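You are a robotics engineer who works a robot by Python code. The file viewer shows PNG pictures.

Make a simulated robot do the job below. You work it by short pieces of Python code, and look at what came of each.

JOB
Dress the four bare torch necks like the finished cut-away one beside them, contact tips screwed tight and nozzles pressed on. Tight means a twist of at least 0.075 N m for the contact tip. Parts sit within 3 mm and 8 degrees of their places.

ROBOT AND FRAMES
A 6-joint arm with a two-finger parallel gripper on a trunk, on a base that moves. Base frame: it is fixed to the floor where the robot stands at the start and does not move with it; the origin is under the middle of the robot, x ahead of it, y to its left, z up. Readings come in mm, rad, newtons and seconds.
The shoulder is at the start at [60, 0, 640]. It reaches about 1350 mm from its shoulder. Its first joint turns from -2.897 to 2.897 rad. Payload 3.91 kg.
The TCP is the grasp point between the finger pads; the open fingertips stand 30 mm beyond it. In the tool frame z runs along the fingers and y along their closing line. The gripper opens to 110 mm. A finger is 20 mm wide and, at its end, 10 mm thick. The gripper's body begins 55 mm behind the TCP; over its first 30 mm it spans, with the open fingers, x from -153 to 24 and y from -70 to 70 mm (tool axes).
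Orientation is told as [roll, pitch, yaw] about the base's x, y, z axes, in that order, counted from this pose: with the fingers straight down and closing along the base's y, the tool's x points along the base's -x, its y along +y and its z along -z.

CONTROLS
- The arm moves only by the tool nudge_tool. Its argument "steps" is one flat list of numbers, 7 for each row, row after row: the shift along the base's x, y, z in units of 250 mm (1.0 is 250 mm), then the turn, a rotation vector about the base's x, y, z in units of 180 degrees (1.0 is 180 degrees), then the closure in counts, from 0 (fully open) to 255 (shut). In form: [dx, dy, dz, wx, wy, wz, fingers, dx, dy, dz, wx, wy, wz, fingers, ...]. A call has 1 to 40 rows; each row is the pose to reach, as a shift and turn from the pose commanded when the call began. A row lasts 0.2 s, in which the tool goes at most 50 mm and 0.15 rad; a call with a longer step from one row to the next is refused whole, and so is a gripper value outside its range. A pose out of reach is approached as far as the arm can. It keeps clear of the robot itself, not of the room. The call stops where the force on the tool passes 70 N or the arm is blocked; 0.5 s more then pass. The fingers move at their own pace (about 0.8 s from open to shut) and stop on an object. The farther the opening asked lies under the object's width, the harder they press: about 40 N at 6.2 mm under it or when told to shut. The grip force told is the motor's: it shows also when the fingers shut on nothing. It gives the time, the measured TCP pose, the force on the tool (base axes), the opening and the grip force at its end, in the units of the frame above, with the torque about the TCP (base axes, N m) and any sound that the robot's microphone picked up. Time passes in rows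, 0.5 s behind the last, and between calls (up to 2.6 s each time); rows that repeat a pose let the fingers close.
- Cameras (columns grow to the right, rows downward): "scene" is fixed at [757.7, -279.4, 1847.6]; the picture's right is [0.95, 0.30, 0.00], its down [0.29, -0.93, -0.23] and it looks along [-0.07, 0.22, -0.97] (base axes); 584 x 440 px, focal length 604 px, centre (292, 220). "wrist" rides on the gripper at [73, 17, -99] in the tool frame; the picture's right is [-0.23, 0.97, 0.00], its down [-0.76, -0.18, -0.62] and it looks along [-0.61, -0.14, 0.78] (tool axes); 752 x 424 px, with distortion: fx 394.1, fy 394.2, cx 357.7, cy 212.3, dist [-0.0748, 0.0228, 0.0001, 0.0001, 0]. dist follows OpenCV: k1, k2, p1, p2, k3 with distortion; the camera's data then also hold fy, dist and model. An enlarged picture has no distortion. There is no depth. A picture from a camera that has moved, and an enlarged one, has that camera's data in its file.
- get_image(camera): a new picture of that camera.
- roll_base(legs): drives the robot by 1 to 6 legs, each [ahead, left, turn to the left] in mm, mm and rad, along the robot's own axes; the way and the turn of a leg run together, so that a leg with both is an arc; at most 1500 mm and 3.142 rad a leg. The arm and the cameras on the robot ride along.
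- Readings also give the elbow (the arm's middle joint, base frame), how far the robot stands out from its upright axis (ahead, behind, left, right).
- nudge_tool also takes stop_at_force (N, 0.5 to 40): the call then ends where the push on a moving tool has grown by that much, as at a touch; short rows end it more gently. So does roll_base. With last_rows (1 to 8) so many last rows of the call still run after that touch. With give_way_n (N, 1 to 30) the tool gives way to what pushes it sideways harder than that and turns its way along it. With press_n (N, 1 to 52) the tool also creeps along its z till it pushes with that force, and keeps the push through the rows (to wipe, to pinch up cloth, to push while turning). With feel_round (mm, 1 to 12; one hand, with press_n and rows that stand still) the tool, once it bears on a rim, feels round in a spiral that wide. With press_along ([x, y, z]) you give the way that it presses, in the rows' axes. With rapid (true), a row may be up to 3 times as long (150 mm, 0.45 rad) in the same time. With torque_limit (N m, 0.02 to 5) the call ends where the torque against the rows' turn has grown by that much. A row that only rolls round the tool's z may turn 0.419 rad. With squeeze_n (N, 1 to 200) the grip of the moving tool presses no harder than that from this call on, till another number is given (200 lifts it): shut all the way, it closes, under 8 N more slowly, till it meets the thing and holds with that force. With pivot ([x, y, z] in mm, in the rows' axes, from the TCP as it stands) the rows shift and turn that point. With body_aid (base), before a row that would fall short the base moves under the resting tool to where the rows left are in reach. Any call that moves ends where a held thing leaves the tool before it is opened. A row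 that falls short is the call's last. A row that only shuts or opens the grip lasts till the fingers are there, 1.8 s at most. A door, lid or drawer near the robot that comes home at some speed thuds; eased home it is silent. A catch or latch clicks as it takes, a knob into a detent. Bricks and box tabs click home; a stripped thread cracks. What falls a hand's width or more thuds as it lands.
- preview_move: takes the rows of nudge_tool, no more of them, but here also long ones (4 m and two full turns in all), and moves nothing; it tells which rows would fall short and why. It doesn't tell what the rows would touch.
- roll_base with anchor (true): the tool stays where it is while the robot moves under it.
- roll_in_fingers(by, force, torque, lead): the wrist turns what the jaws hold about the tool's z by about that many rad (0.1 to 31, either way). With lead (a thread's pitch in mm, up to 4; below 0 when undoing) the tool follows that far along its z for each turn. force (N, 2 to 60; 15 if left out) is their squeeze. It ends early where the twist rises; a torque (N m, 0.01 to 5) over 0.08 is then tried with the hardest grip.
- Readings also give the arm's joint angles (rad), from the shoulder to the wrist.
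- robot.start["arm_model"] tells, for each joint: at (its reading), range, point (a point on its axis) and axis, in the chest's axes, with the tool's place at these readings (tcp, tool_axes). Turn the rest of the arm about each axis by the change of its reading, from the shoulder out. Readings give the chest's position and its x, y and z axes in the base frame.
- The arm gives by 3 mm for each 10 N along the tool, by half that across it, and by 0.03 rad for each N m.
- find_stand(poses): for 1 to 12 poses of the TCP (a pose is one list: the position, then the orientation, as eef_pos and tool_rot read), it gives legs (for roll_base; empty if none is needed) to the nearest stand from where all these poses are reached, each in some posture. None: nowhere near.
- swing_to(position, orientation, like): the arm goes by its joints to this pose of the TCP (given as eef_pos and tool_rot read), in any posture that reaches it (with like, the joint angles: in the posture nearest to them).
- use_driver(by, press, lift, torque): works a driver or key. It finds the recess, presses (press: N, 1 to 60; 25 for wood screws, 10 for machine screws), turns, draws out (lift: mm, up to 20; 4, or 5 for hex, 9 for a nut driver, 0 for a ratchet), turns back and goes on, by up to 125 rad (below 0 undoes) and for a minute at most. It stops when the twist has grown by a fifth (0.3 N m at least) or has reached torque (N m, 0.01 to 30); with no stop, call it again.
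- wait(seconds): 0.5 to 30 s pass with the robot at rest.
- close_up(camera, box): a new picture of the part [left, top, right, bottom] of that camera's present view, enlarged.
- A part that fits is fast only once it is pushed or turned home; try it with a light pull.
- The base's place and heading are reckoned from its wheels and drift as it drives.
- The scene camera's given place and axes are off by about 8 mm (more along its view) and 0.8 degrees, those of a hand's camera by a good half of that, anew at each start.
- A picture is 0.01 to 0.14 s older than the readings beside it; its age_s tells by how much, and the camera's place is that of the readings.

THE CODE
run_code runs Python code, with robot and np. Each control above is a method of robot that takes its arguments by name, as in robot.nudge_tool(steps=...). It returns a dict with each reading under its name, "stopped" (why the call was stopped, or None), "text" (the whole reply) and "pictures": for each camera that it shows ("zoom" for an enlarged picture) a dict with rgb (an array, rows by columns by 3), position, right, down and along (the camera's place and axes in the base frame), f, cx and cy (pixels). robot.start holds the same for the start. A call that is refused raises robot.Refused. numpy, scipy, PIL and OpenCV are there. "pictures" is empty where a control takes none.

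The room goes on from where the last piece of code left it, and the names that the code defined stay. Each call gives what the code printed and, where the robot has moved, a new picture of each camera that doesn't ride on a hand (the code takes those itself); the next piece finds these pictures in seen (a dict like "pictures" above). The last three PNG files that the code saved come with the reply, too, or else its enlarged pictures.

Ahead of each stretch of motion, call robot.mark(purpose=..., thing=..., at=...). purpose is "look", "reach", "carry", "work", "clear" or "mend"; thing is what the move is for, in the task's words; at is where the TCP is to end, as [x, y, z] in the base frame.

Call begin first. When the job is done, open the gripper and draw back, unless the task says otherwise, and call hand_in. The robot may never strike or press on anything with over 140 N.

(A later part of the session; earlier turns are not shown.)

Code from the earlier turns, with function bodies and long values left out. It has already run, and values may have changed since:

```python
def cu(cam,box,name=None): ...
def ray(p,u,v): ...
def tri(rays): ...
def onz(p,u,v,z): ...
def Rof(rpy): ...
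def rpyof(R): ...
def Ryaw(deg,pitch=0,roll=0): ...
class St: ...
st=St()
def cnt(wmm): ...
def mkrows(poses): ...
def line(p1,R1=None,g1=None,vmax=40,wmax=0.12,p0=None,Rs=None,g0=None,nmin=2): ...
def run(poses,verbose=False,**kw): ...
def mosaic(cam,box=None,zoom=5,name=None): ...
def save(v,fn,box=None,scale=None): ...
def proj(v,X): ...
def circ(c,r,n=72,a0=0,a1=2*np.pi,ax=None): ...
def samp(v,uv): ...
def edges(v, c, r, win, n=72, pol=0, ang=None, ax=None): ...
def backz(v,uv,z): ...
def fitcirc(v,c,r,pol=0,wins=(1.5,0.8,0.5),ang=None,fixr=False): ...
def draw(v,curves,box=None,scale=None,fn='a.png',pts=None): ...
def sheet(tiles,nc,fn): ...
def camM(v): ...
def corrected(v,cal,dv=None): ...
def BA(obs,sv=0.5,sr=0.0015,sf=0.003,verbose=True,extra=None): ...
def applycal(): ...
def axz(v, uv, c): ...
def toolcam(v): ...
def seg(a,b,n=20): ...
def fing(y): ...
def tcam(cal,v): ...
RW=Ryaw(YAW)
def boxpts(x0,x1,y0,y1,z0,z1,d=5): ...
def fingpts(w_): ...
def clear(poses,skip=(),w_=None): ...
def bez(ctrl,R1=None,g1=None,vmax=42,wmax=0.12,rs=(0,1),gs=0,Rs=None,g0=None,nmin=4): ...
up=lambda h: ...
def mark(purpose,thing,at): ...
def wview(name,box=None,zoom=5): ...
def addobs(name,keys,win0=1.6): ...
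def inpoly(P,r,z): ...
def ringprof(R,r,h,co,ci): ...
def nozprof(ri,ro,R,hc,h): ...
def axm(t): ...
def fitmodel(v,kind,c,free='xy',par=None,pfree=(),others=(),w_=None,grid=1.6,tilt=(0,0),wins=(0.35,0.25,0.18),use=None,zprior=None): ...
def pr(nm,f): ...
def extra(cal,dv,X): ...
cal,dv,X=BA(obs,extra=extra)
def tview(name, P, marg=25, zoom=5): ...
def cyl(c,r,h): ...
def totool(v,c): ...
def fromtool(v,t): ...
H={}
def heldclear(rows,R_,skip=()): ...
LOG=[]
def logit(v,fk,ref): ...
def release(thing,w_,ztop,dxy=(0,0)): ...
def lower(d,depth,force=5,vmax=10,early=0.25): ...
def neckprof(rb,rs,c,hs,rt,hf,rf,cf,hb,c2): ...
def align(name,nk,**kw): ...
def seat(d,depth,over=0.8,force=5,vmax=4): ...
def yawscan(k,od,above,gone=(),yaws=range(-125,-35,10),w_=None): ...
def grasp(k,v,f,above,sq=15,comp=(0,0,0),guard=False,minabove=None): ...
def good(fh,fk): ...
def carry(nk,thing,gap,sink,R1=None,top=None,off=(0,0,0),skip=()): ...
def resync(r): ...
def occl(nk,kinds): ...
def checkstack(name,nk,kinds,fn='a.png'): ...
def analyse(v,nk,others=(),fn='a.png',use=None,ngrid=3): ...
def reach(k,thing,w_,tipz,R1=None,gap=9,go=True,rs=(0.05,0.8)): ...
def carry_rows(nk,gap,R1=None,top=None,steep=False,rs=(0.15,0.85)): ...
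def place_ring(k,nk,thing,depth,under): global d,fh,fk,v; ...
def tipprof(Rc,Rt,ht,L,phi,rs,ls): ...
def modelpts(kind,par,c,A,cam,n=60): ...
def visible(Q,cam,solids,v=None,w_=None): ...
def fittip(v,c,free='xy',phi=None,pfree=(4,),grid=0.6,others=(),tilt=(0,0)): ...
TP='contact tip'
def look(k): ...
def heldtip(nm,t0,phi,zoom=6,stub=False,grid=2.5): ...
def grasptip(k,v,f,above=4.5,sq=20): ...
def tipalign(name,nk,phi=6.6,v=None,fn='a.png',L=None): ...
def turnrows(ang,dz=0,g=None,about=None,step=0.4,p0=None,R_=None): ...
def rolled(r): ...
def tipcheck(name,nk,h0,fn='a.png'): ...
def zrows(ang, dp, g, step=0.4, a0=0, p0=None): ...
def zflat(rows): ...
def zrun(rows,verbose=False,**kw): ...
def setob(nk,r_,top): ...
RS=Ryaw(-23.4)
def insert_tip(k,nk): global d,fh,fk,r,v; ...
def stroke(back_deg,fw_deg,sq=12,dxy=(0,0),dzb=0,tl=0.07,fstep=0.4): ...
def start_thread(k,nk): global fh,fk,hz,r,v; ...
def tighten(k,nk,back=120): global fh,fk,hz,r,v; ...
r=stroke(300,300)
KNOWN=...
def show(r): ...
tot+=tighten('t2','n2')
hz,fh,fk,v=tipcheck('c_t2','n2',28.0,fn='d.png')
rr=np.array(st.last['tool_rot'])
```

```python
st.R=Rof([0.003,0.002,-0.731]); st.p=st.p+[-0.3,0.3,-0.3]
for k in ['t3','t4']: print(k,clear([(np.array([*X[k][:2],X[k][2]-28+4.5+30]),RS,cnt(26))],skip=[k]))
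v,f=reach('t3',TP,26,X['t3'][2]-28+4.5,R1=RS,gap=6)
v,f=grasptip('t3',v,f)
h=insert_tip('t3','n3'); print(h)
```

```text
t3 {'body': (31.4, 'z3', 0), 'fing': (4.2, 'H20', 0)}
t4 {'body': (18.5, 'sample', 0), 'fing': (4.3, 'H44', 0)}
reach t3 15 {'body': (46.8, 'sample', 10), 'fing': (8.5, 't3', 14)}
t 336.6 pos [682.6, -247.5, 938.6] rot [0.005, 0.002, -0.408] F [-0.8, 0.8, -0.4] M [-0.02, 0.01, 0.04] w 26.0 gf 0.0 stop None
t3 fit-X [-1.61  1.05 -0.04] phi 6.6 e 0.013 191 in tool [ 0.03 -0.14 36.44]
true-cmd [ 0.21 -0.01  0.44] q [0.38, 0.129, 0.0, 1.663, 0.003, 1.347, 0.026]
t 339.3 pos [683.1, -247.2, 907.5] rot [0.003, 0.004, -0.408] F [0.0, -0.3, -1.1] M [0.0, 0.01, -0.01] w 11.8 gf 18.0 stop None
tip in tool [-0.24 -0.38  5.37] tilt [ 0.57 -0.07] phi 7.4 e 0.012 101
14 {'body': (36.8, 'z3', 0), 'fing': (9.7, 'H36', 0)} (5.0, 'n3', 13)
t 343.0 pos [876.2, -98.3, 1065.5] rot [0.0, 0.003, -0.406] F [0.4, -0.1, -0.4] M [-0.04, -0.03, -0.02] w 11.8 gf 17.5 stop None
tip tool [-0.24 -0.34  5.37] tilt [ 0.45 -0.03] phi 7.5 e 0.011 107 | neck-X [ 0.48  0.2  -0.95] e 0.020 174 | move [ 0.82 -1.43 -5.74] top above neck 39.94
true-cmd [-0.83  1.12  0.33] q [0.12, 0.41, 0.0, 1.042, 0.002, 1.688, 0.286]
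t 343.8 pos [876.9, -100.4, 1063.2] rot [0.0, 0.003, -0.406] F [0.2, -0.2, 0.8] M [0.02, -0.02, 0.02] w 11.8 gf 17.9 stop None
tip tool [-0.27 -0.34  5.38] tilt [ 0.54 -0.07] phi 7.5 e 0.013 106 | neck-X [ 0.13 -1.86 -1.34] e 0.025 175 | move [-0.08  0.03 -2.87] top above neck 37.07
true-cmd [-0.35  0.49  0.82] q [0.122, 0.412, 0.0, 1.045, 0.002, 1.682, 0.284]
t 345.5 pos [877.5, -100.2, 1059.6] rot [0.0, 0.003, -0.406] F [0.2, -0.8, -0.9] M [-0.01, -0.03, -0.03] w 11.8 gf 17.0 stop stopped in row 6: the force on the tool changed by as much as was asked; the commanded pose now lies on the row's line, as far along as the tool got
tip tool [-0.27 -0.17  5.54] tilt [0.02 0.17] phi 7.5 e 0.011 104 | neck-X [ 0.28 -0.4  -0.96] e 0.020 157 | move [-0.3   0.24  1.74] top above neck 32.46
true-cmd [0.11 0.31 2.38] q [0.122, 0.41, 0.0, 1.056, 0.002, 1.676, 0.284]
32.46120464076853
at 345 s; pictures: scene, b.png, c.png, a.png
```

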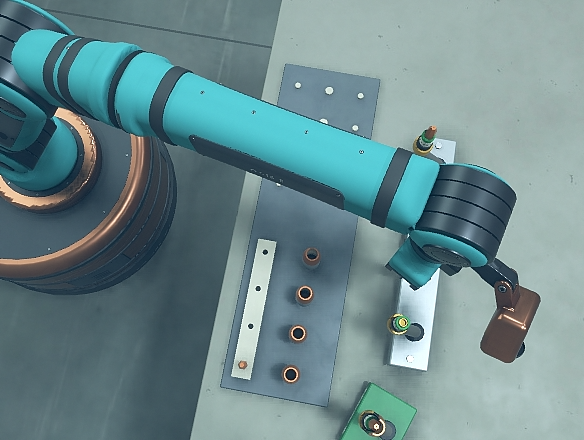

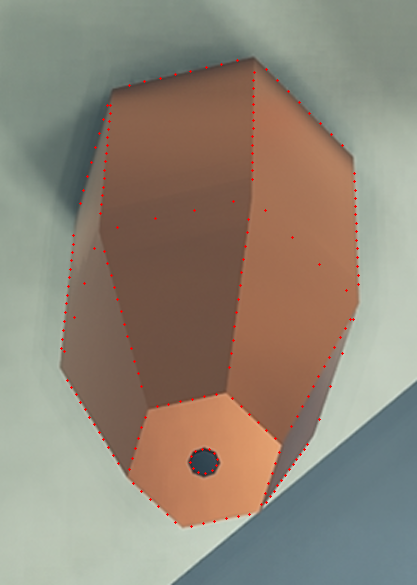

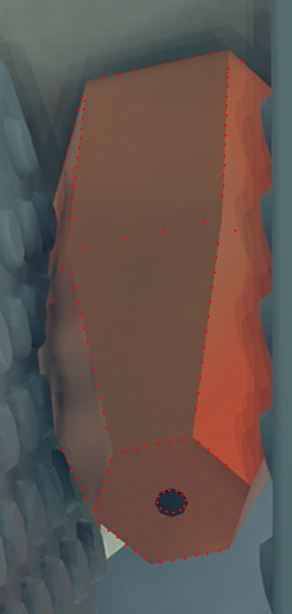

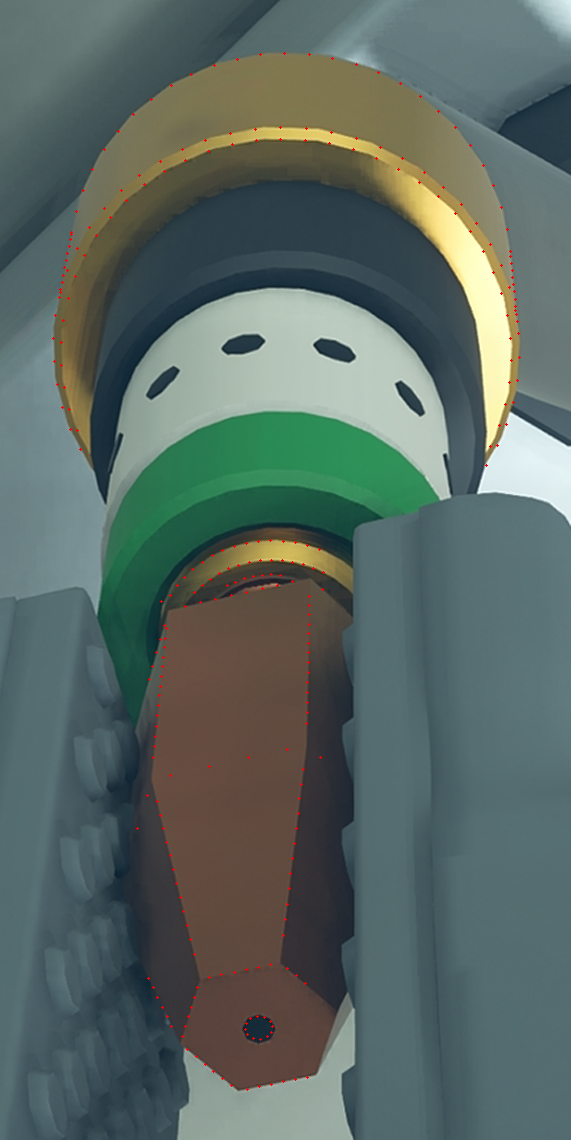

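```python
PITCH=1.25
def rundown(k,nk):
    global r,hz,fh,fk,v
    tot=start_thread(k,nk); tz=totool(v,fh['c'])[2]
    e=LOG[-1][1]; st.p[2]+=e[2]-0.3*r['wrist_force'][2]
    dzb=float(np.clip(6.3-(tz-0.3*r['wrist_force'][2]),-2,2)); print('dzb',dzb)
    for i in range(4):
        r=stroke(300,300,dzb=dzb if i==0 else 0); tot+=np.degrees(r['turned'])
        if r['stopped']: break
    hz,fh,fk,v=tipcheck('s2_'+k,nk,28.5); print(tot); return tot
tot=rundown('t3','n3')
```

```text
t 348.0 pos [877.7, -100.3, 1059.1] rot [0.001, 0.004, -2.851] F [-0.2, 1.6, 3.8] M [0.0, 0.0, 0.05] w 11.8 gf 17.7 stop None
tip rel [-0.5  -0.12 31.9 ] coaxial h 32.61 tilt [ 0.17 -0.12] phi 47.3 e 0.010/0.019 in tool [-0.26 -0.16  5.5 ]
true-cmd [-0.39  0.08 -0.27] q [0.122, 0.408, 0.0, 1.059, 0.002, 1.667, 2.73]
dzb 1.9402551845287421
t 353.3 pos [877.7, -100.4, 1059.4] rot [0.002, -0.004, 2.387] F [2.2, 0.2, 0.2] M [-0.01, -0.03, 0.02] w 12.0 gf 9.3 stop None
t 356.8 pos [877.3, -100.1, 1057.9] rot [0.0, 0.002, -2.859] F [-1.9, 2.8, 0.1] M [0.05, 0.01, 0.02] w 12.0 gf 9.2 stop None
t 362.2 pos [876.8, -99.4, 1058.7] rot [-0.002, -0.003, 2.389] F [3.7, 2.3, 1.5] M [0.05, -0.07, -0.07] w 12.1 gf 7.7 stop None
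t 365.8 pos [876.3, -100.4, 1058.1] rot [0.001, -0.003, -2.854] F [-1.9, 2.7, 2.0] M [0.02, 0.01, 0.05] w 12.1 gf 7.4 stop None
t 370.6 pos [876.3, -100.1, 1058.0] rot [-0.003, -0.001, 2.387] F [0.8, 1.4, 0.8] M [0.04, 0.03, 0.03] w 12.1 gf 7.0 stop None
t 374.1 pos [877.6, -100.6, 1056.5] rot [0.001, 0.0, -2.854] F [-2.5, 3.9, -0.4] M [0.03, 0.03, 0.01] w 12.1 gf 8.4 stop None
t 378.8 pos [877.8, -100.0, 1055.9] rot [0.004, -0.006, 2.387] F [1.6, 1.1, -0.1] M [0.05, -0.07, -0.01] w 12.1 gf 8.0 stop None
t 382.3 pos [877.9, -98.7, 1054.5] rot [0.003, 0.001, -2.859] F [-2.9, 2.9, 0.0] M [0.04, 0.0, 0.02] w 12.1 gf 7.8 stop None
tip rel [-0.17 -0.08 28.33] coaxial h 28.57 tilt [ 0.11 -0.08] phi 47.5 e 0.010/0.017 in tool [-0.34 -0.09  5.87]
true-cmd [0.01 0.24 0.16] q [0.122, 0.407, 0.0, 1.068, -0.002, 1.66, 2.738]
1340.0
at 382 s; pictures: scene, a.png
```

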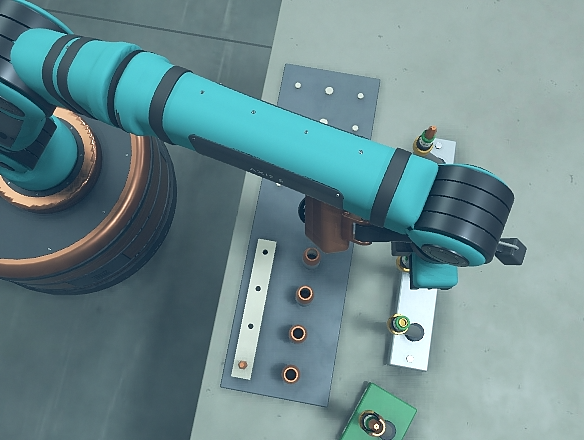

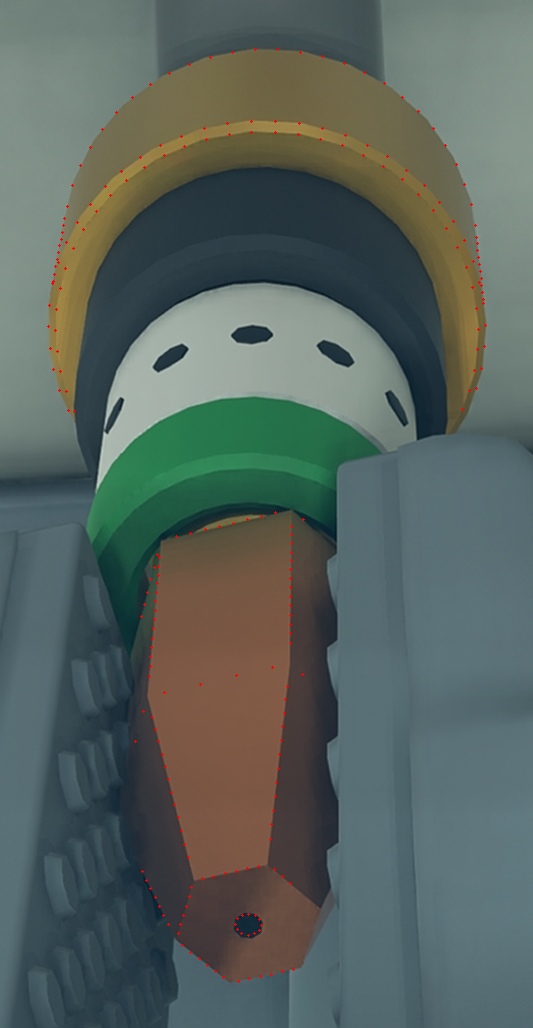

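```python
def tighten(k,nk,back=240):
    global r,hz,fh,fk,v
    r=stroke(back,200,sq=22,tl=0.11,fstep=0.1); t=np.degrees(r['turned']); print('turned',t)
    if r['stopped']:
        hz,fh,fk,v=tipcheck('s4_'+k,nk,28.1)
        r=zrun(zrows(np.radians(3),[0,0,0],255,step=0.03))
    hz,fh,fk,v=tipcheck('s5_'+k,nk,28.1); return t
tot+=tighten('t3','n3'); print(tot)
```

```text
t 386.5 pos [876.0, -99.7, 1054.8] rot [0.001, -0.001, 1.337] F [1.3, -1.3, 0.4] M [0.1, 0.03, 0.04] w 11.3 gf 20.0 stop None
t 390.5 pos [876.8, -99.5, 1055.5] rot [0.001, 0.004, -0.251] F [0.6, -0.8, 0.3] M [-0.01, -0.04, -0.11] w 11.3 gf 19.2 stop stopped in row 18: the torque grew by the amount asked; the commanded pose is now the measured one
turned 90.98569786677473
tip rel [ 0.17 -0.04 27.86] coaxial h 28.10 tilt [0.19 0.34] phi 16.5 e 0.012/0.022 in tool [-0.73 -0.07  5.66]
true-cmd [-0.64  0.5  -0.2 ] q [0.122, 0.407, 0.0, 1.068, 0.002, 1.665, 0.127]
t 391.2 pos [876.8, -99.5, 1055.5] rot [0.002, 0.004, -0.293] F [-0.8, -0.1, 1.3] M [0.07, -0.03, 0.04] w 11.3 gf 19.9 stop None
tip rel [ 0.07 -0.04 27.95] coaxial h 28.06 tilt [0.21 0.26] phi 14.3 e 0.014/0.020 in tool [-0.68 -0.04  5.6 ]
true-cmd [-0.68  0.49 -0.17] q [0.122, 0.407, 0.0, 1.068, 0.002, 1.665, 0.169]
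1430.9856978667747
at 391 s; pictures: scene, a.png
```

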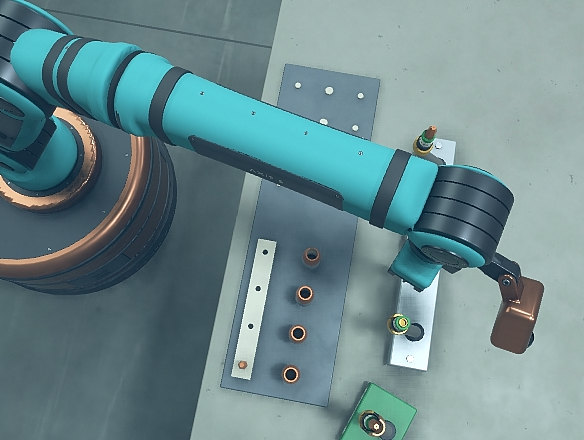

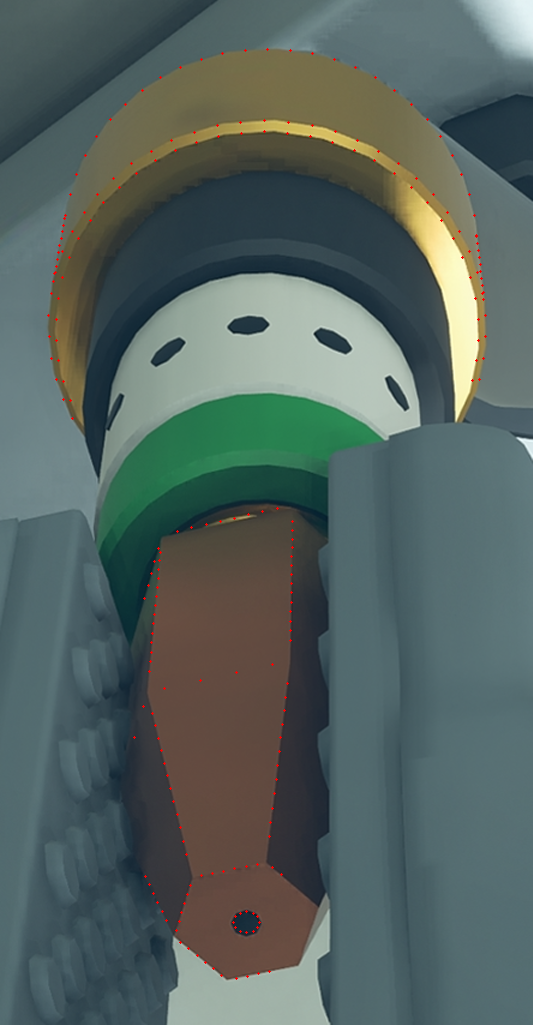

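```python
r=zrun(zrows(np.radians(4),[0,0,0],255,step=0.035))
hz,fh,fk,v=tipcheck('s6_t3','n3',28.1); print('lag',(fh['phi']-np.degrees(rpyof(v['R'])[2])-90+30)%60-30)
```

```text
t 392.0 pos [876.8, -99.4, 1055.4] rot [0.002, 0.004, -0.36] F [1.8, 0.1, 1.6] M [-0.04, -0.02, 0.04] w 11.3 gf 19.8 stop None
tip rel [ 0.16  0.07 28.04] coaxial h 28.16 tilt [0.17 0.34] phi 10.4 e 0.013/0.019 in tool [-0.71 -0.06  5.66]
true-cmd [-0.6   0.67 -0.01] q [0.122, 0.407, 0.0, 1.068, 0.002, 1.665, 0.237]
lag 0.9095847703426045
at 392 s; pictures: scene, a.png
```

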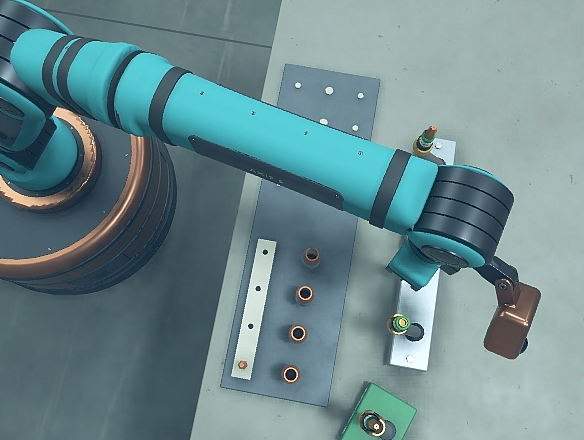

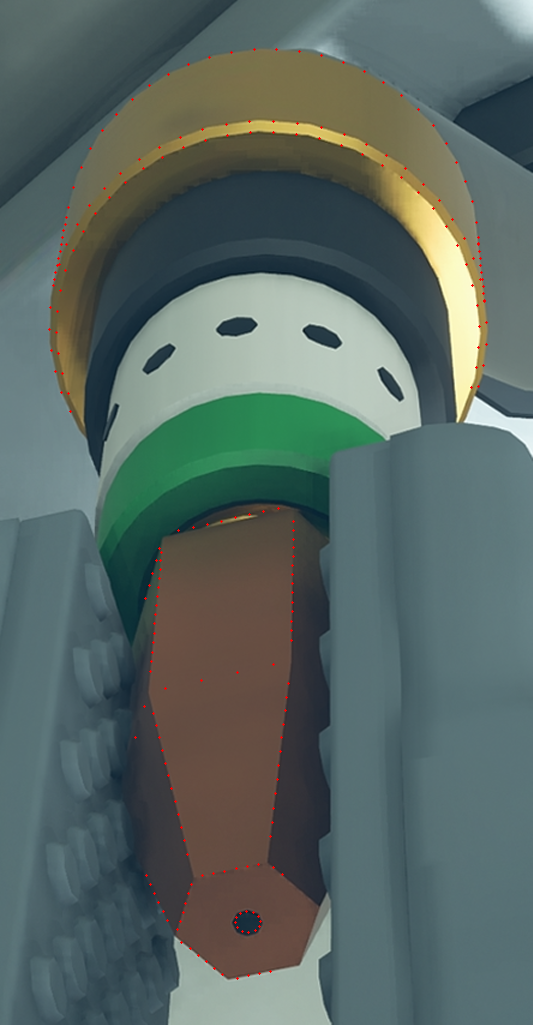

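```python
def lagof(fh,v): return (fh['phi']-np.degrees(rpyof(v['R'])[2])-90+30)%60-30
def snug(k,nk,stepdeg=5,nmax=4):
    global r,hz,fh,fk,v
    l0=lagof(fh,v)
    for i in range(nmax):
        r=zrun(zrows(np.radians(stepdeg),[0,0,0],255,step=0.045))
        hz,fh,fk,v=tipcheck('s7_'+k,nk,28.1); l=lagof(fh,v)-l0; print('lag',round(l,2))
        if r['moment'][2]>=0.14 or l>2: return True
    return False
print(snug('t3','n3',5,3))
```

```text
t 392.9 pos [876.9, -99.4, 1055.4] rot [0.001, 0.003, -0.449] F [1.3, -0.3, 1.1] M [0.01, -0.05, 0.02] w 11.3 gf 19.7 stop None
tip rel [ 0.27 -0.1  27.75] coaxial h 28.13 tilt [0.1  0.24] phi 5.0 e 0.010/0.025 in tool [-0.86 -0.12  5.88]
true-cmd [-0.56  0.66 -0.09] q [0.122, 0.407, 0.0, 1.068, 0.003, 1.665, 0.326]
lag -0.21
t 393.8 pos [876.9, -99.3, 1055.4] rot [0.001, 0.006, -0.539] F [-3.4, -1.0, 0.3] M [-0.04, -0.04, 0.0] w 11.3 gf 19.7 stop None
tip rel [ 0.23 -0.08 27.72] coaxial h 28.01 tilt [0.05 0.16] phi 59.9 e 0.015/0.022 in tool [-0.75 -0.09  5.72]
true-cmd [-0.48  0.67 -0.28] q [0.122, 0.408, 0.0, 1.068, 0.003, 1.665, 0.415]
lag -0.14
t 394.7 pos [876.9, -99.3, 1055.4] rot [0.002, 0.004, -0.625] F [0.8, -0.5, 1.1] M [-0.03, 0.01, 0.02] w 11.3 gf 19.7 stop None
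tip rel [ 0.34 -0.23 27.43] coaxial h 27.98 tilt [-0.03  0.2 ] phi 54.7 e 0.011/0.019 in tool [-0.95 -0.16  6.03]
true-cmd [-0.45  0.75 -0.25] q [0.122, 0.407, 0.0, 1.068, 0.003, 1.665, 0.504]
lag -0.33
False
at 395 s; pictures: scene, a.png
```

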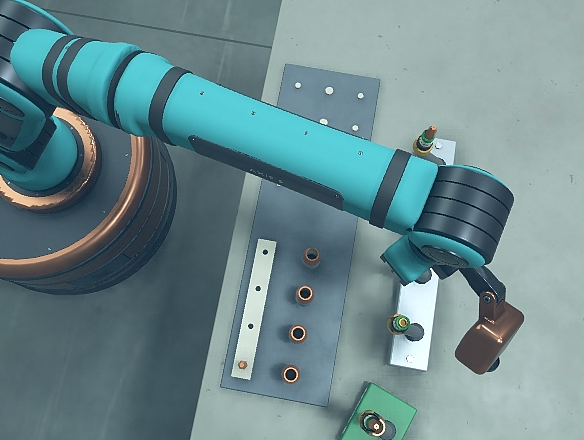

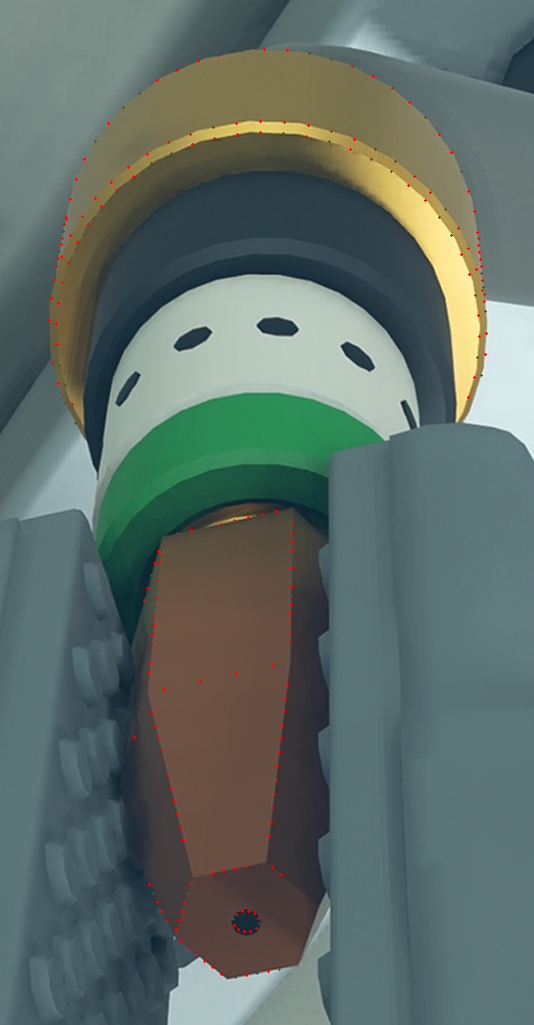

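```python
ph0=fh['phi']
r=zrun(zrows(np.radians(40),[0,0,0],255,step=0.02),torque_limit=0.12,verbose=True); print(np.degrees(r['turned']))
hz,fh,fk,v=tipcheck('s8_t3','n3',28.1); print('lag',lagof(fh,v),'tip moved',(ph0-fh['phi']+10)%60-10)
```

```text
clock: 396.3
eef_pos: [877.1, -99.4, 1055.4]
tool_rot: [0.003, 0.008, -0.697]
wrist_force: [0.7, -0.5, 0.9]
moment: [-0.03, -0.03, -0.06]
grip_width: 11.4
grip_force: 20.0
joint angles: [0.122, 0.408, 0.0, 1.066, 0.005, 1.667, 0.574]
elbow: [334.9, -35.1, 1166.8]
joints allow a turn about the tool's z of: [2.443, -3.491]
robot x, y, heading: [-3.8, 0.7, -0.001]
stands out: [993.0, 305.0, 305.0, 305.0]
chest position: [62.6, 0.5, 637.4]
chest axes: [[1.0, -0.0001, -0.0049], [0.0001, 1.0, 0.0004], [0.0049, -0.0004, 1.0]]
stopped in row 6: the torque grew by the amount asked; the commanded pose is now the measured one
4.01070456591576
tip rel [ 0.19 -0.06 27.79] coaxial h 28.01 tilt [-0.02  0.13] phi 51.7 e 0.014/0.021 in tool [-0.52 -0.04  5.61]
true-cmd [-0.29  0.58 -0.32] q [0.122, 0.408, 0.0, 1.066, 0.005, 1.667, 0.574]
lag 1.606952793762531 tip moved 3.00832466905333
at 396 s; pictures: scene, a.png
```

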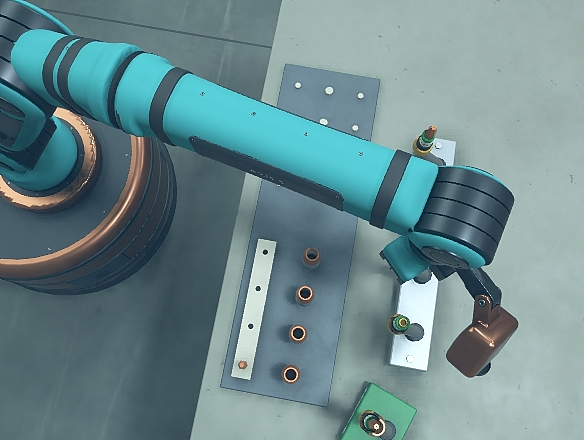

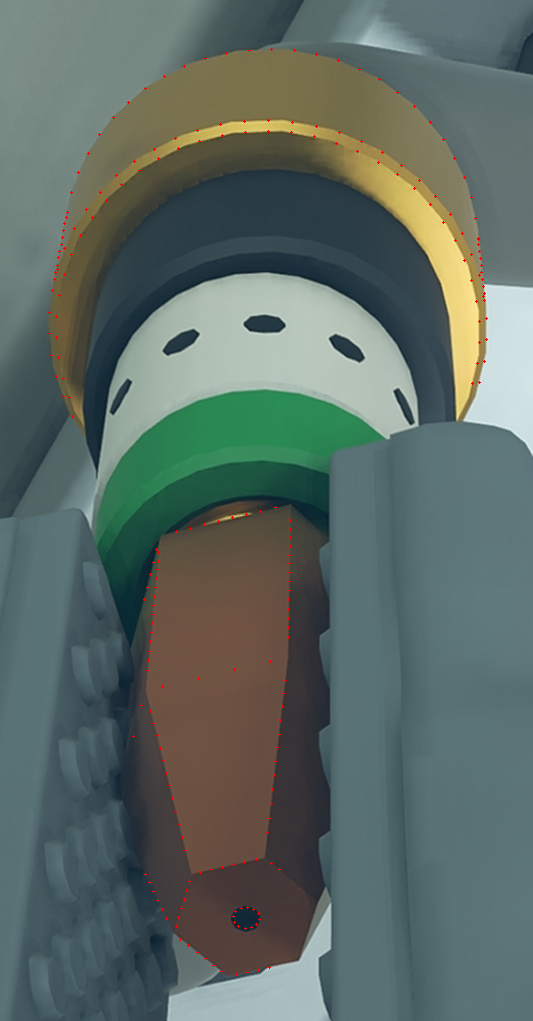

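```python
ph0=fh['phi']
r=zrun(zrows(np.radians(3.5),[0,0,0],255,step=0.035))
hz,fh,fk,v=tipcheck('s9_t3','n3',28.1); print('lag',lagof(fh,v),'tip moved',(ph0-fh['phi']+10)%60-10)
```

```text
t 397.2 pos [876.9, -99.1, 1055.4] rot [0.002, 0.008, -0.75] F [-0.9, 0.3, 1.1] M [0.0, -0.05, 0.23] w 11.6 gf 20.6 stop None
tip rel [ 0.3  -0.26 27.58] coaxial h 28.12 tilt [0.02 0.17] phi 51.0 e 0.011/0.020 in tool [-0.96 -0.1   5.89]
true-cmd [-0.44  0.73 -0.24] q [0.122, 0.407, 0.0, 1.068, 0.005, 1.667, 0.628]
lag 3.9841715900156487 tip moved 0.7544686579228852
at 397 s; pictures: scene, a.png
```

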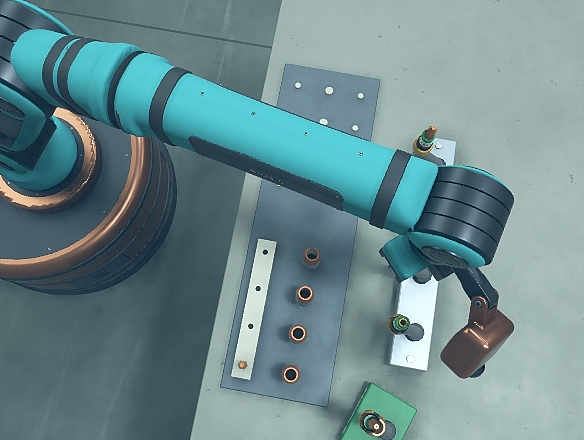

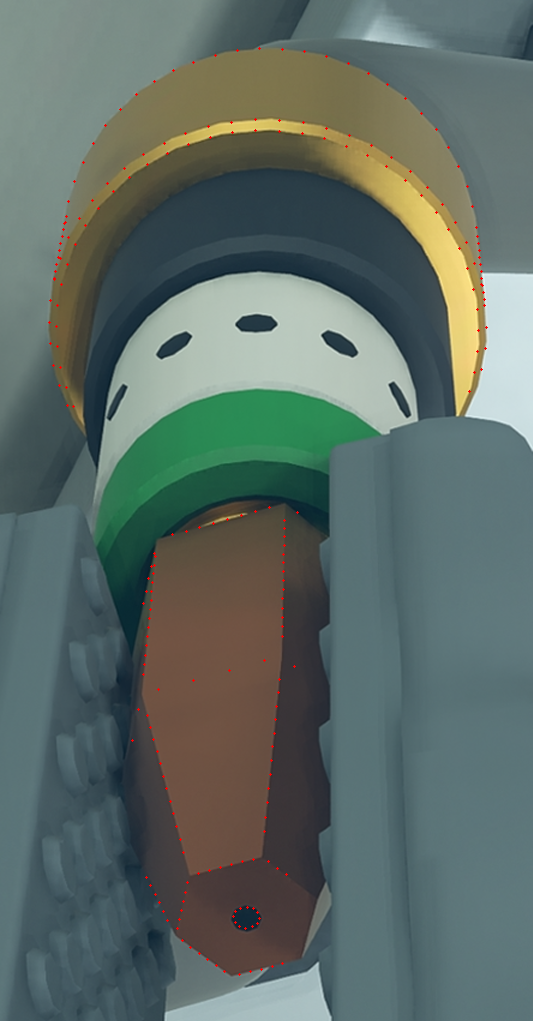

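```python
setob('n3',7.3,1049.2)
release(TP,26,1049)
hz,fh,fk,v=tipcheck('c_t3','n3',28.0,fn='d.png')
rr=np.array(st.last['tool_rot']); print(rr,np.round(rpyof(st.R),4).tolist())
st.R=Rof([0.002,0.006,rr[2]]); st.p=st.p+[-0.3,0.5,-0.2]
rows=reach('t4',TP,26,X['t4'][2]-28+4.5,R1=RS,gap=6,go=False)
rows=reach('t4',TP,26,X['t4'][2]-28+4.5,R1=RW,gap=6,go=False)
```

```text
t 398.8 pos [877.1, -101.2, 1088.2] rot [0.003, 0.01, -0.759] F [-0.5, 0.5, 0.2] M [0.0, 0.0, 0.0] w 25.6 gf 0.0 stop None
tip rel [ 0.08 -0.23 27.6 ] coaxial h 28.05 tilt [0.09 0.02] phi 51.3 e 0.010/0.019 in tool [-0.11  0.04 39.59]
true-cmd [ 0.06 -0.15  0.24] q [0.124, 0.424, 0.0, 0.979, 0.005, 1.74, 0.637]
[ 0.    0.01 -0.76] [0.0, 0.0, -0.7661]
reach t4 14 {'body': (17.8, 'sample', 10), 'fing': (8.5, 't4', 13)}
reach t4 14 {'body': (60.9, 'z4', 13), 'fing': (8.5, 't4', 13)}
at 399 s; pictures: scene, d.png
```

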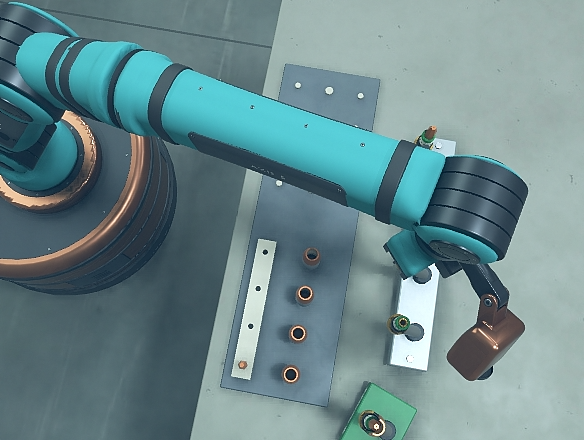

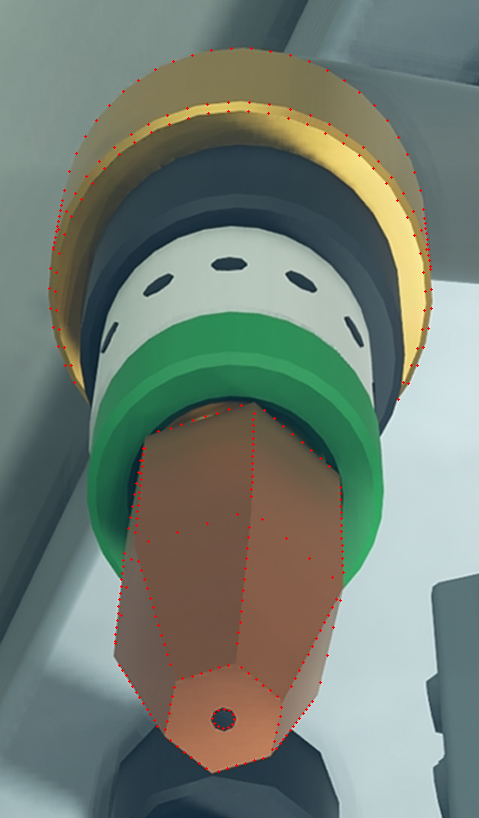

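```python
st.R=Rof([0.002,0.007,rr[2]])
v,f=reach('t4',TP,26,X['t4'][2]-28+4.5,R1=RW,gap=6)
v,f=grasptip('t4',v,f)
h=insert_tip('t4','n4'); print(h)
```

```text
reach t4 14 {'body': (60.9, 'z4', 13), 'fing': (8.5, 't4', 13)}
t 402.7 pos [690.5, -307.6, 938.2] rot [-0.006, -0.004, -1.454] F [0.2, -0.4, -0.2] M [0.01, 0.05, -0.03] w 25.6 gf 0.0 stop None
t4 fit-X [-0.61  1.95 -1.2 ] phi 6.7 e 0.014 178 in tool [ 0.19 -0.34 36.18]
true-cmd [ 0.61 -0.1   0.18] q [0.454, 0.182, 0.0, 1.599, -0.005, 1.361, 1.002]
t 405.2 pos [688.2, -308.6, 908.2] rot [-0.003, 0.002, -1.451] F [-0.9, -0.9, 1.5] M [0.03, 0.04, 0.0] w 11.8 gf 17.1 stop None
tip in tool [ 0.91 -0.23  6.09] tilt [0.3  0.15] phi 6.8 e 0.012 111
15 {'body': (36.1, 'z4', 0), 'fing': (8.9, 'H37', 0)} (5.0, 'n4', 14)
t 408.8 pos [889.0, -188.6, 1067.2] rot [-0.001, 0.0, -0.405] F [-0.1, 0.3, 0.1] M [-0.03, -0.01, 0.0] w 11.8 gf 16.8 stop None
tip tool [ 0.94 -0.21  6.09] tilt [0.05 0.04] phi 6.7 e 0.011 110 | neck-X [-1.52 -0.05 -0.78] e 0.021 188 | move [-0.21  0.12 -5.44] top above neck 39.64
true-cmd [ 0.26 -0.16  0.04] q [0.225, 0.469, 0.0, 0.948, -0.002, 1.717, 0.18]
t 409.5 pos [888.4, -189.7, 1063.4] rot [-0.001, 0.002, -0.405] F [0.4, 1.3, -0.1] M [-0.02, -0.01, 0.04] w 11.8 gf 17.5 stop None
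tip tool [ 0.95 -0.21  6.09] tilt [0.04 0.11] phi 6.6 e 0.010 108 | neck-X [-1.23 -0.26 -0.78] e 0.019 182 | move [-0.04  0.51 -2.36] top above neck 36.56
true-cmd [ 0.21 -0.58  0.17] q [0.225, 0.468, 0.0, 0.956, -0.002, 1.712, 0.18]
t 411.1 pos [888.9, -189.3, 1060.1] rot [-0.001, 0.002, -0.405] F [1.0, 0.4, -1.3] M [0.02, -0.01, 0.01] w 11.8 gf 17.5 stop stopped in row 6: the force on the tool changed by as much as was asked; the commanded pose now lies on the row's line, as far along as the tool got
tip tool [ 0.91 -0.19  6.25] tilt [0.06 0.11] phi 6.6 e 0.011 111 | neck-X [-1.05 -0.15 -0.92] e 0.020 152 | move [-0.12  0.17  1.42] top above neck 32.78
true-cmd [ 0.24 -0.65  2.17] q [0.225, 0.466, 0.0, 0.967, -0.002, 1.703, 0.18]
32.7800222963599
at 411 s; pictures: scene, b.png, c.png, a.png
```

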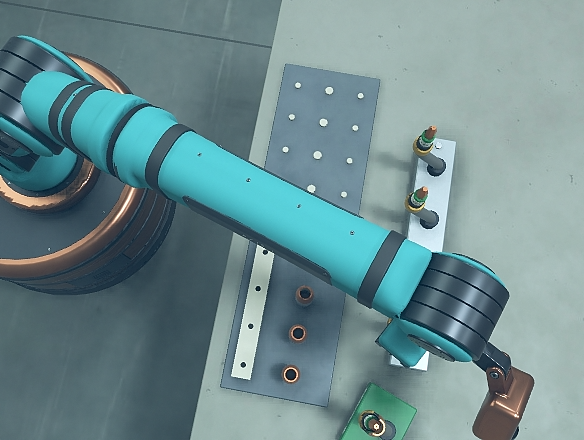

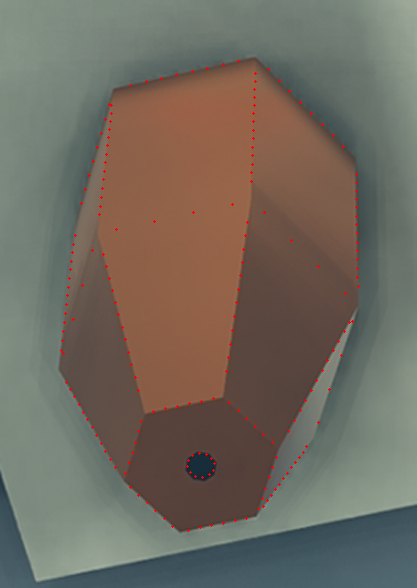

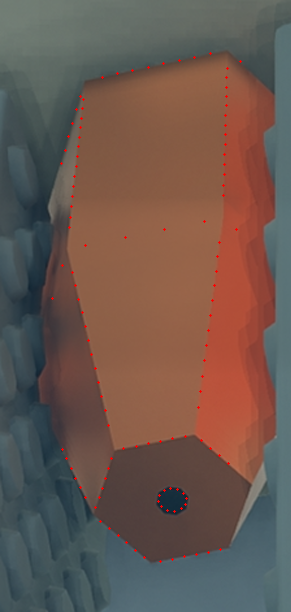

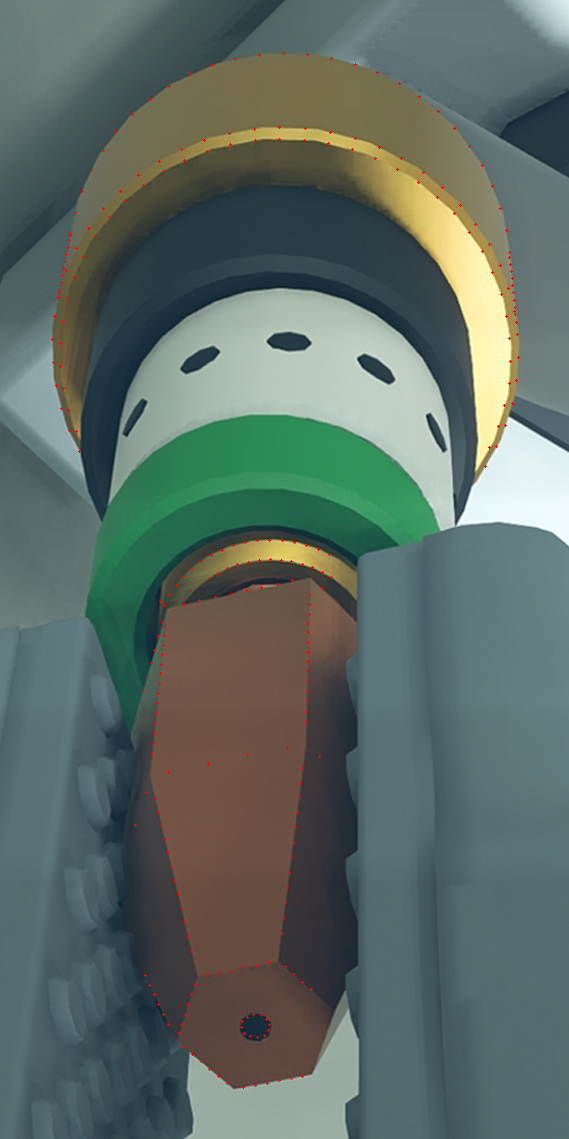

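```python
mark('work',TP,st.p-up(4.6))
a=np.radians(140)
r=run(turnrows(a,dz=-0.3,about=H['t'],step=0.35),press_n=3,torque_limit=0.07); assert not r['stopped']
hz,fh,fk,v=tipcheck('s1_t4','n4',32.4); tot=140
tt=totool(v,fh['c']); e=LOG[-1][1]; st.p[2]+=e[2]-0.3*r['wrist_force'][2]
dzb=float(np.clip(6.3-(tt[2]-0.3*r['wrist_force'][2]),-2,2)); dxy=(fk['c']-v['p'])[:2]+0.15*np.array(r['wrist_force'][:2]); print(dzb,dxy)
for i in range(4):
    r=stroke(300,300,dzb=dzb if i==0 else 0,dxy=dxy if i==0 else (0,0)); tot+=np.degrees(r['turned'])
    if r['stopped']: break
hz,fh,fk,v=tipcheck('s2_t4','n4',28.5); print(tot)
```

```text
t 413.6 pos [887.0, -190.5, 1059.4] rot [0.004, 0.0, -2.853] F [1.5, -1.2, 1.8] M [-0.06, -0.11, -0.03] w 11.8 gf 17.3 stop None
tip rel [-0.49  0.02 32.02] coaxial h 32.72 tilt [-0.02 -0.19] phi 46.7 e 0.010/0.018 in tool [ 0.84 -0.1   6.22]
true-cmd [-0.43 -0.3  -0.58] q [0.225, 0.461, 0.0, 0.976, -0.003, 1.698, 2.628]
0.6231226331572826 [1.52 0.11]
t 418.6 pos [887.5, -190.2, 1058.0] rot [-0.002, -0.003, 2.388] F [1.8, -1.9, -0.3] M [-0.05, -0.07, 0.01] w 11.6 gf 10.1 stop None
t 422.1 pos [887.5, -188.8, 1057.2] rot [-0.001, -0.003, -2.847] F [0.0, 1.6, 0.4] M [-0.02, -0.02, -0.06] w 11.6 gf 10.4 stop None
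t 427.0 pos [887.0, -189.1, 1057.5] rot [-0.001, -0.004, 2.39] F [-4.2, 0.0, 0.4] M [0.0, 0.02, 0.01] w 11.6 gf 14.3 stop None
t 430.4 pos [889.0, -190.4, 1056.8] rot [-0.001, 0.003, -2.856] F [0.3, 1.4, 0.7] M [0.04, 0.02, 0.03] w 11.5 gf 13.8 stop None
t 435.3 pos [887.1, -189.7, 1057.4] rot [-0.002, -0.006, 2.391] F [-2.7, 0.4, 2.3] M [-0.02, 0.07, -0.01] w 11.9 gf 9.3 stop None
t 438.8 pos [888.3, -189.5, 1057.0] rot [0.0, 0.002, -2.854] F [-0.7, 0.5, 0.8] M [0.02, -0.05, 0.0] w 11.9 gf 9.5 stop None
t 443.5 pos [887.3, -189.0, 1055.0] rot [-0.001, -0.006, 2.388] F [0.9, -2.0, -1.3] M [-0.04, 0.01, 0.0] w 12.0 gf 7.9 stop None
t 447.0 pos [887.5, -188.5, 1055.3] rot [0.002, -0.001, -2.852] F [0.4, 0.2, 0.2] M [-0.05, 0.01, 0.01] w 12.0 gf 7.7 stop None
tip rel [-0.24 -0.11 28.1 ] coaxial h 28.43 tilt [ 0.14 -0.02] phi 47.7 e 0.010/0.017 in tool [-0.48 -0.09  5.6 ]
true-cmd [-0.4  -0.18 -0.45] q [0.225, 0.463, 0.0, 0.983, -0.002, 1.693, 2.628]
1340.0
at 447 s; pictures: scene, a.png
```

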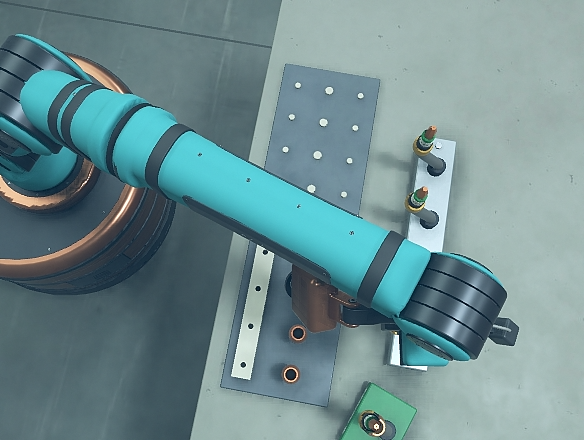

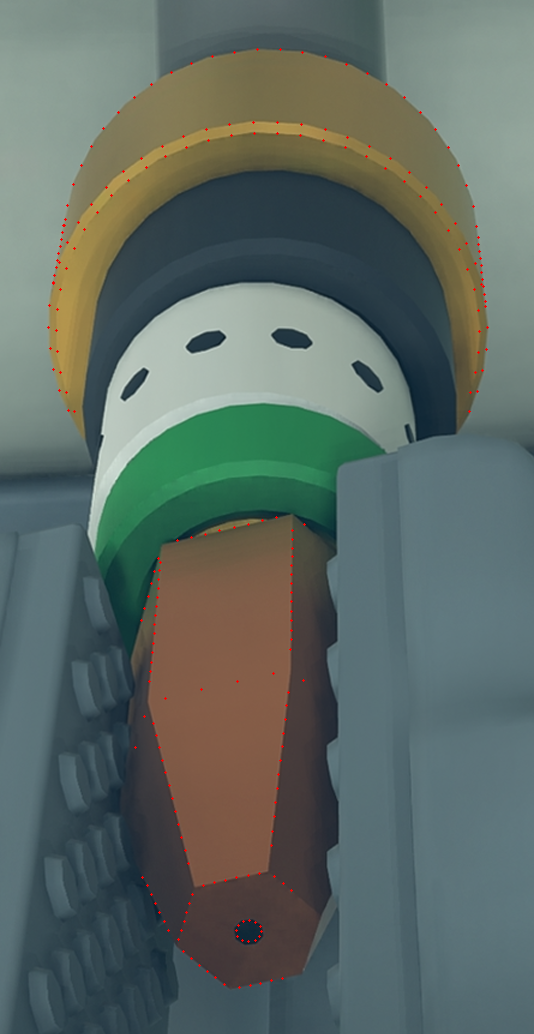

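```python
go=cnt(22)
back=zrows(-np.radians(180),[0,0,0.3],go)
r=zrun([(np.zeros(3),0,go)]+back+[(back[-1][0],back[-1][1],255)],squeeze_n=22)
ang=np.cumsum([0.08]+[0.2]*5+[0.12,0.08]+[0.045]*26)
r=zrun([(up(-PITCH*a/2/np.pi),a,255) for a in ang],torque_limit=0.15); print(np.degrees(r['turned']),np.degrees(ang[-1])); tot+=np.degrees(r['turned'])
hz,fh,fk,v=tipcheck('s4_t4','n4',28.1); print('lag',lagof(fh,v),tot)
```

```text
t 450.3 pos [888.6, -189.4, 1054.3] rot [-0.001, -0.003, 0.292] F [-1.1, 0.6, 1.2] M [-0.03, -0.02, -0.04] w 11.5 gf 19.8 stop None
t 458.0 pos [887.1, -189.2, 1053.3] rot [-0.004, -0.006, -1.751] F [-0.5, -0.2, 0.8] M [-0.05, 0.02, -0.09] w 11.6 gf 19.1 stop stopped in row 27: the torque grew by the amount asked; the commanded pose is now the measured one
117.16986910425335 140.3746598070516
tip rel [-0.19 -0.3  27.6 ] coaxial h 28.10 tilt [ 0.19 -0.03] phi 52.6 e 0.011/0.019 in tool [ 0.23 -0.27  5.83]
true-cmd [-0.58 -0.69 -0.61] q [0.225, 0.464, 0.0, 0.981, -0.005, 1.696, 1.525]
lag 2.920995192203236 1457.1698691042534
at 458 s; pictures: scene, a.png
```

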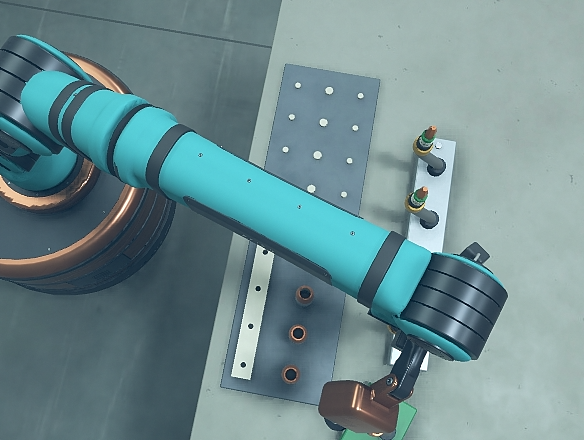

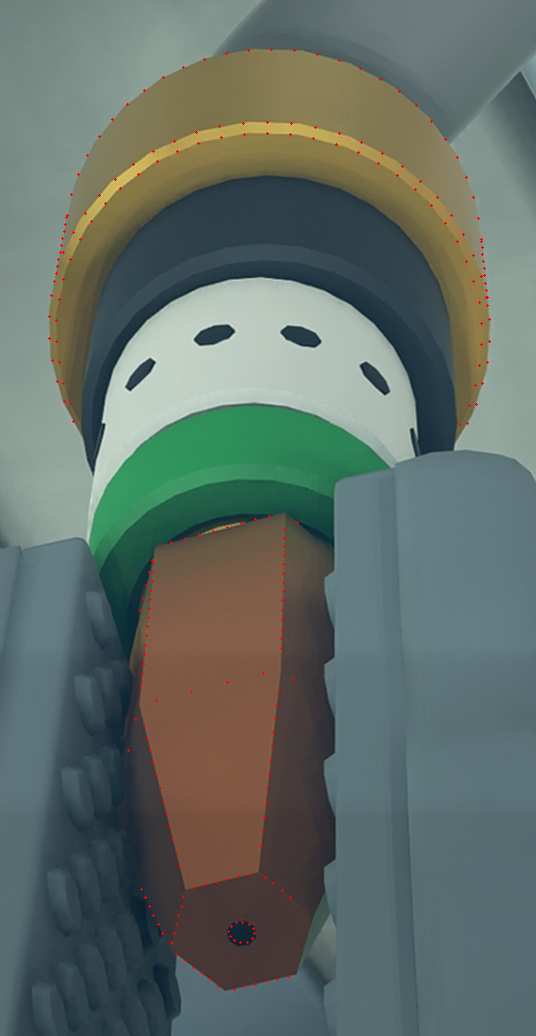

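```python
ph0=fh['phi']
r=zrun(zrows(np.radians(3),[0,0,0],255,step=0.03))
hz,fh,fk,v=tipcheck('s9_t4','n4',28.1); print('lag',lagof(fh,v),'tip moved',(ph0-fh['phi']+10)%60-10)
```

```text
t 458.8 pos [887.1, -189.4, 1053.3] rot [-0.011, -0.003, -1.785] F [-3.4, -1.1, 1.5] M [-0.02, 0.02, 0.24] w 11.7 gf 20.4 stop None
tip rel [-0.04 -0.26 27.83] coaxial h 28.16 tilt [0.18 0.09] phi 52.3 e 0.014/0.019 in tool [ 0.53 -0.3   5.68]
true-cmd [-0.46 -0.96 -0.54] q [0.225, 0.466, 0.0, 0.977, -0.003, 1.702, 1.56]
lag 4.701628186875752 tip moved 0.2858887390096143
at 459 s; pictures: scene, a.png
```

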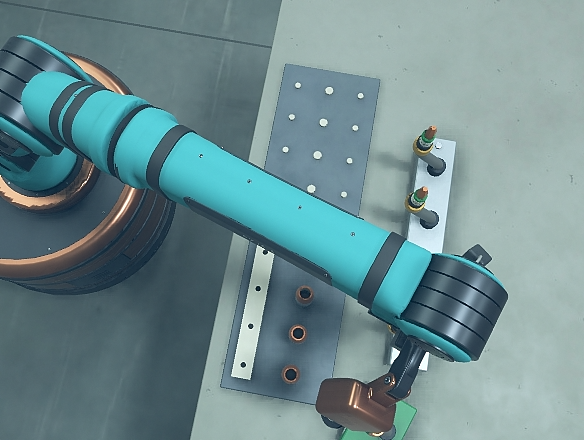

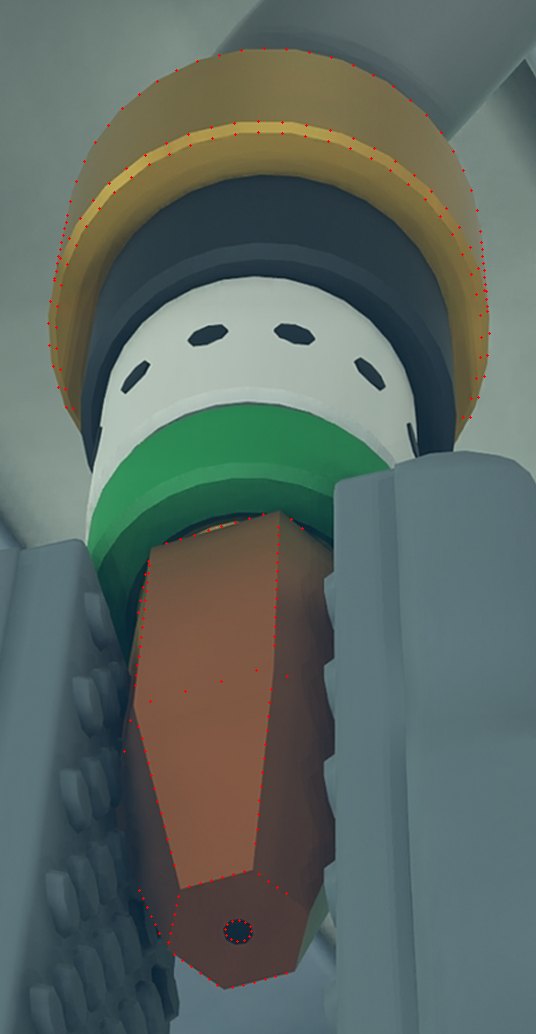

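```python
setob('n4',7.3,1049.2)
release(TP,24,1049)
rr=np.array(st.last['tool_rot']); print(rr,np.round(rpyof(st.R),4).tolist())
hz,fh,fk,v=tipcheck('c_t4','n4',28.0,fn='d.png'); print(np.round(rpyof(v['R']),4).tolist())
st.R=Rof([(rr[0]-0.005)/2,(rr[1]-0.004)/2,rr[2]]); st.p=st.p+[-0.4,-0.4,-0.4]
hv=np.array([*X['n1'][:2],1049+30+6]); R1=Ryaw(-79.4)
rows=bez([st.p,st.p+[0,10,30],hv+up(35),hv+up(20),hv],R1); c=clear(rows); print(len(rows),c); assert c['fing'][0]>5
mark('mend',TP,[hv[0],hv[1],1055.5]); r=run(rows)
hz,fh,fk,v=tipcheck('h2_t1','n1',28.0)
```

```text
t 460.3 pos [888.5, -190.8, 1088.2] rot [-0.006, -0.006, -1.802] F [0.3, -0.5, 0.0] M [-0.03, 0.02, -0.02] w 23.7 gf 0.0 stop None
[-0.01 -0.01 -1.8 ] [0.0, 0.0, -1.8076]
tip rel [-0.18 -0.12 27.72] coaxial h 28.07 tilt [ 0.02 -0.1 ] phi 52.4 e 0.015/0.021 in tool [ 1.54 -0.2  38.81]
true-cmd [-0.68 -1.65 -0.49] q [0.225, 0.485, 0.0, 0.885, -0.005, 1.775, 1.574]
[-0.0069, -0.0052, -1.802]
11 {'body': (90.8, 'n2', 10), 'fing': (7.5, 'n1', 10)}
t 463.7 pos [856.0, 78.0, 1084.7] rot [0.006, -0.002, -1.385] F [0.8, 0.2, -0.7] M [0.01, -0.01, -0.03] w 23.7 gf 0.1 stop None
tip rel [-0.08 -0.25 27.54] coaxial h 28.01 tilt [ 0.03 -0.05] phi 10.5 e 0.012/0.022 in tool [ 0.89  0.6  35.55]
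true-cmd [-0.75 -1.19 -0.88] q [-0.099, 0.368, 0.0, 1.073, -0.003, 1.689, 1.484]
at 464 s; pictures: scene, d.png, a.png
```

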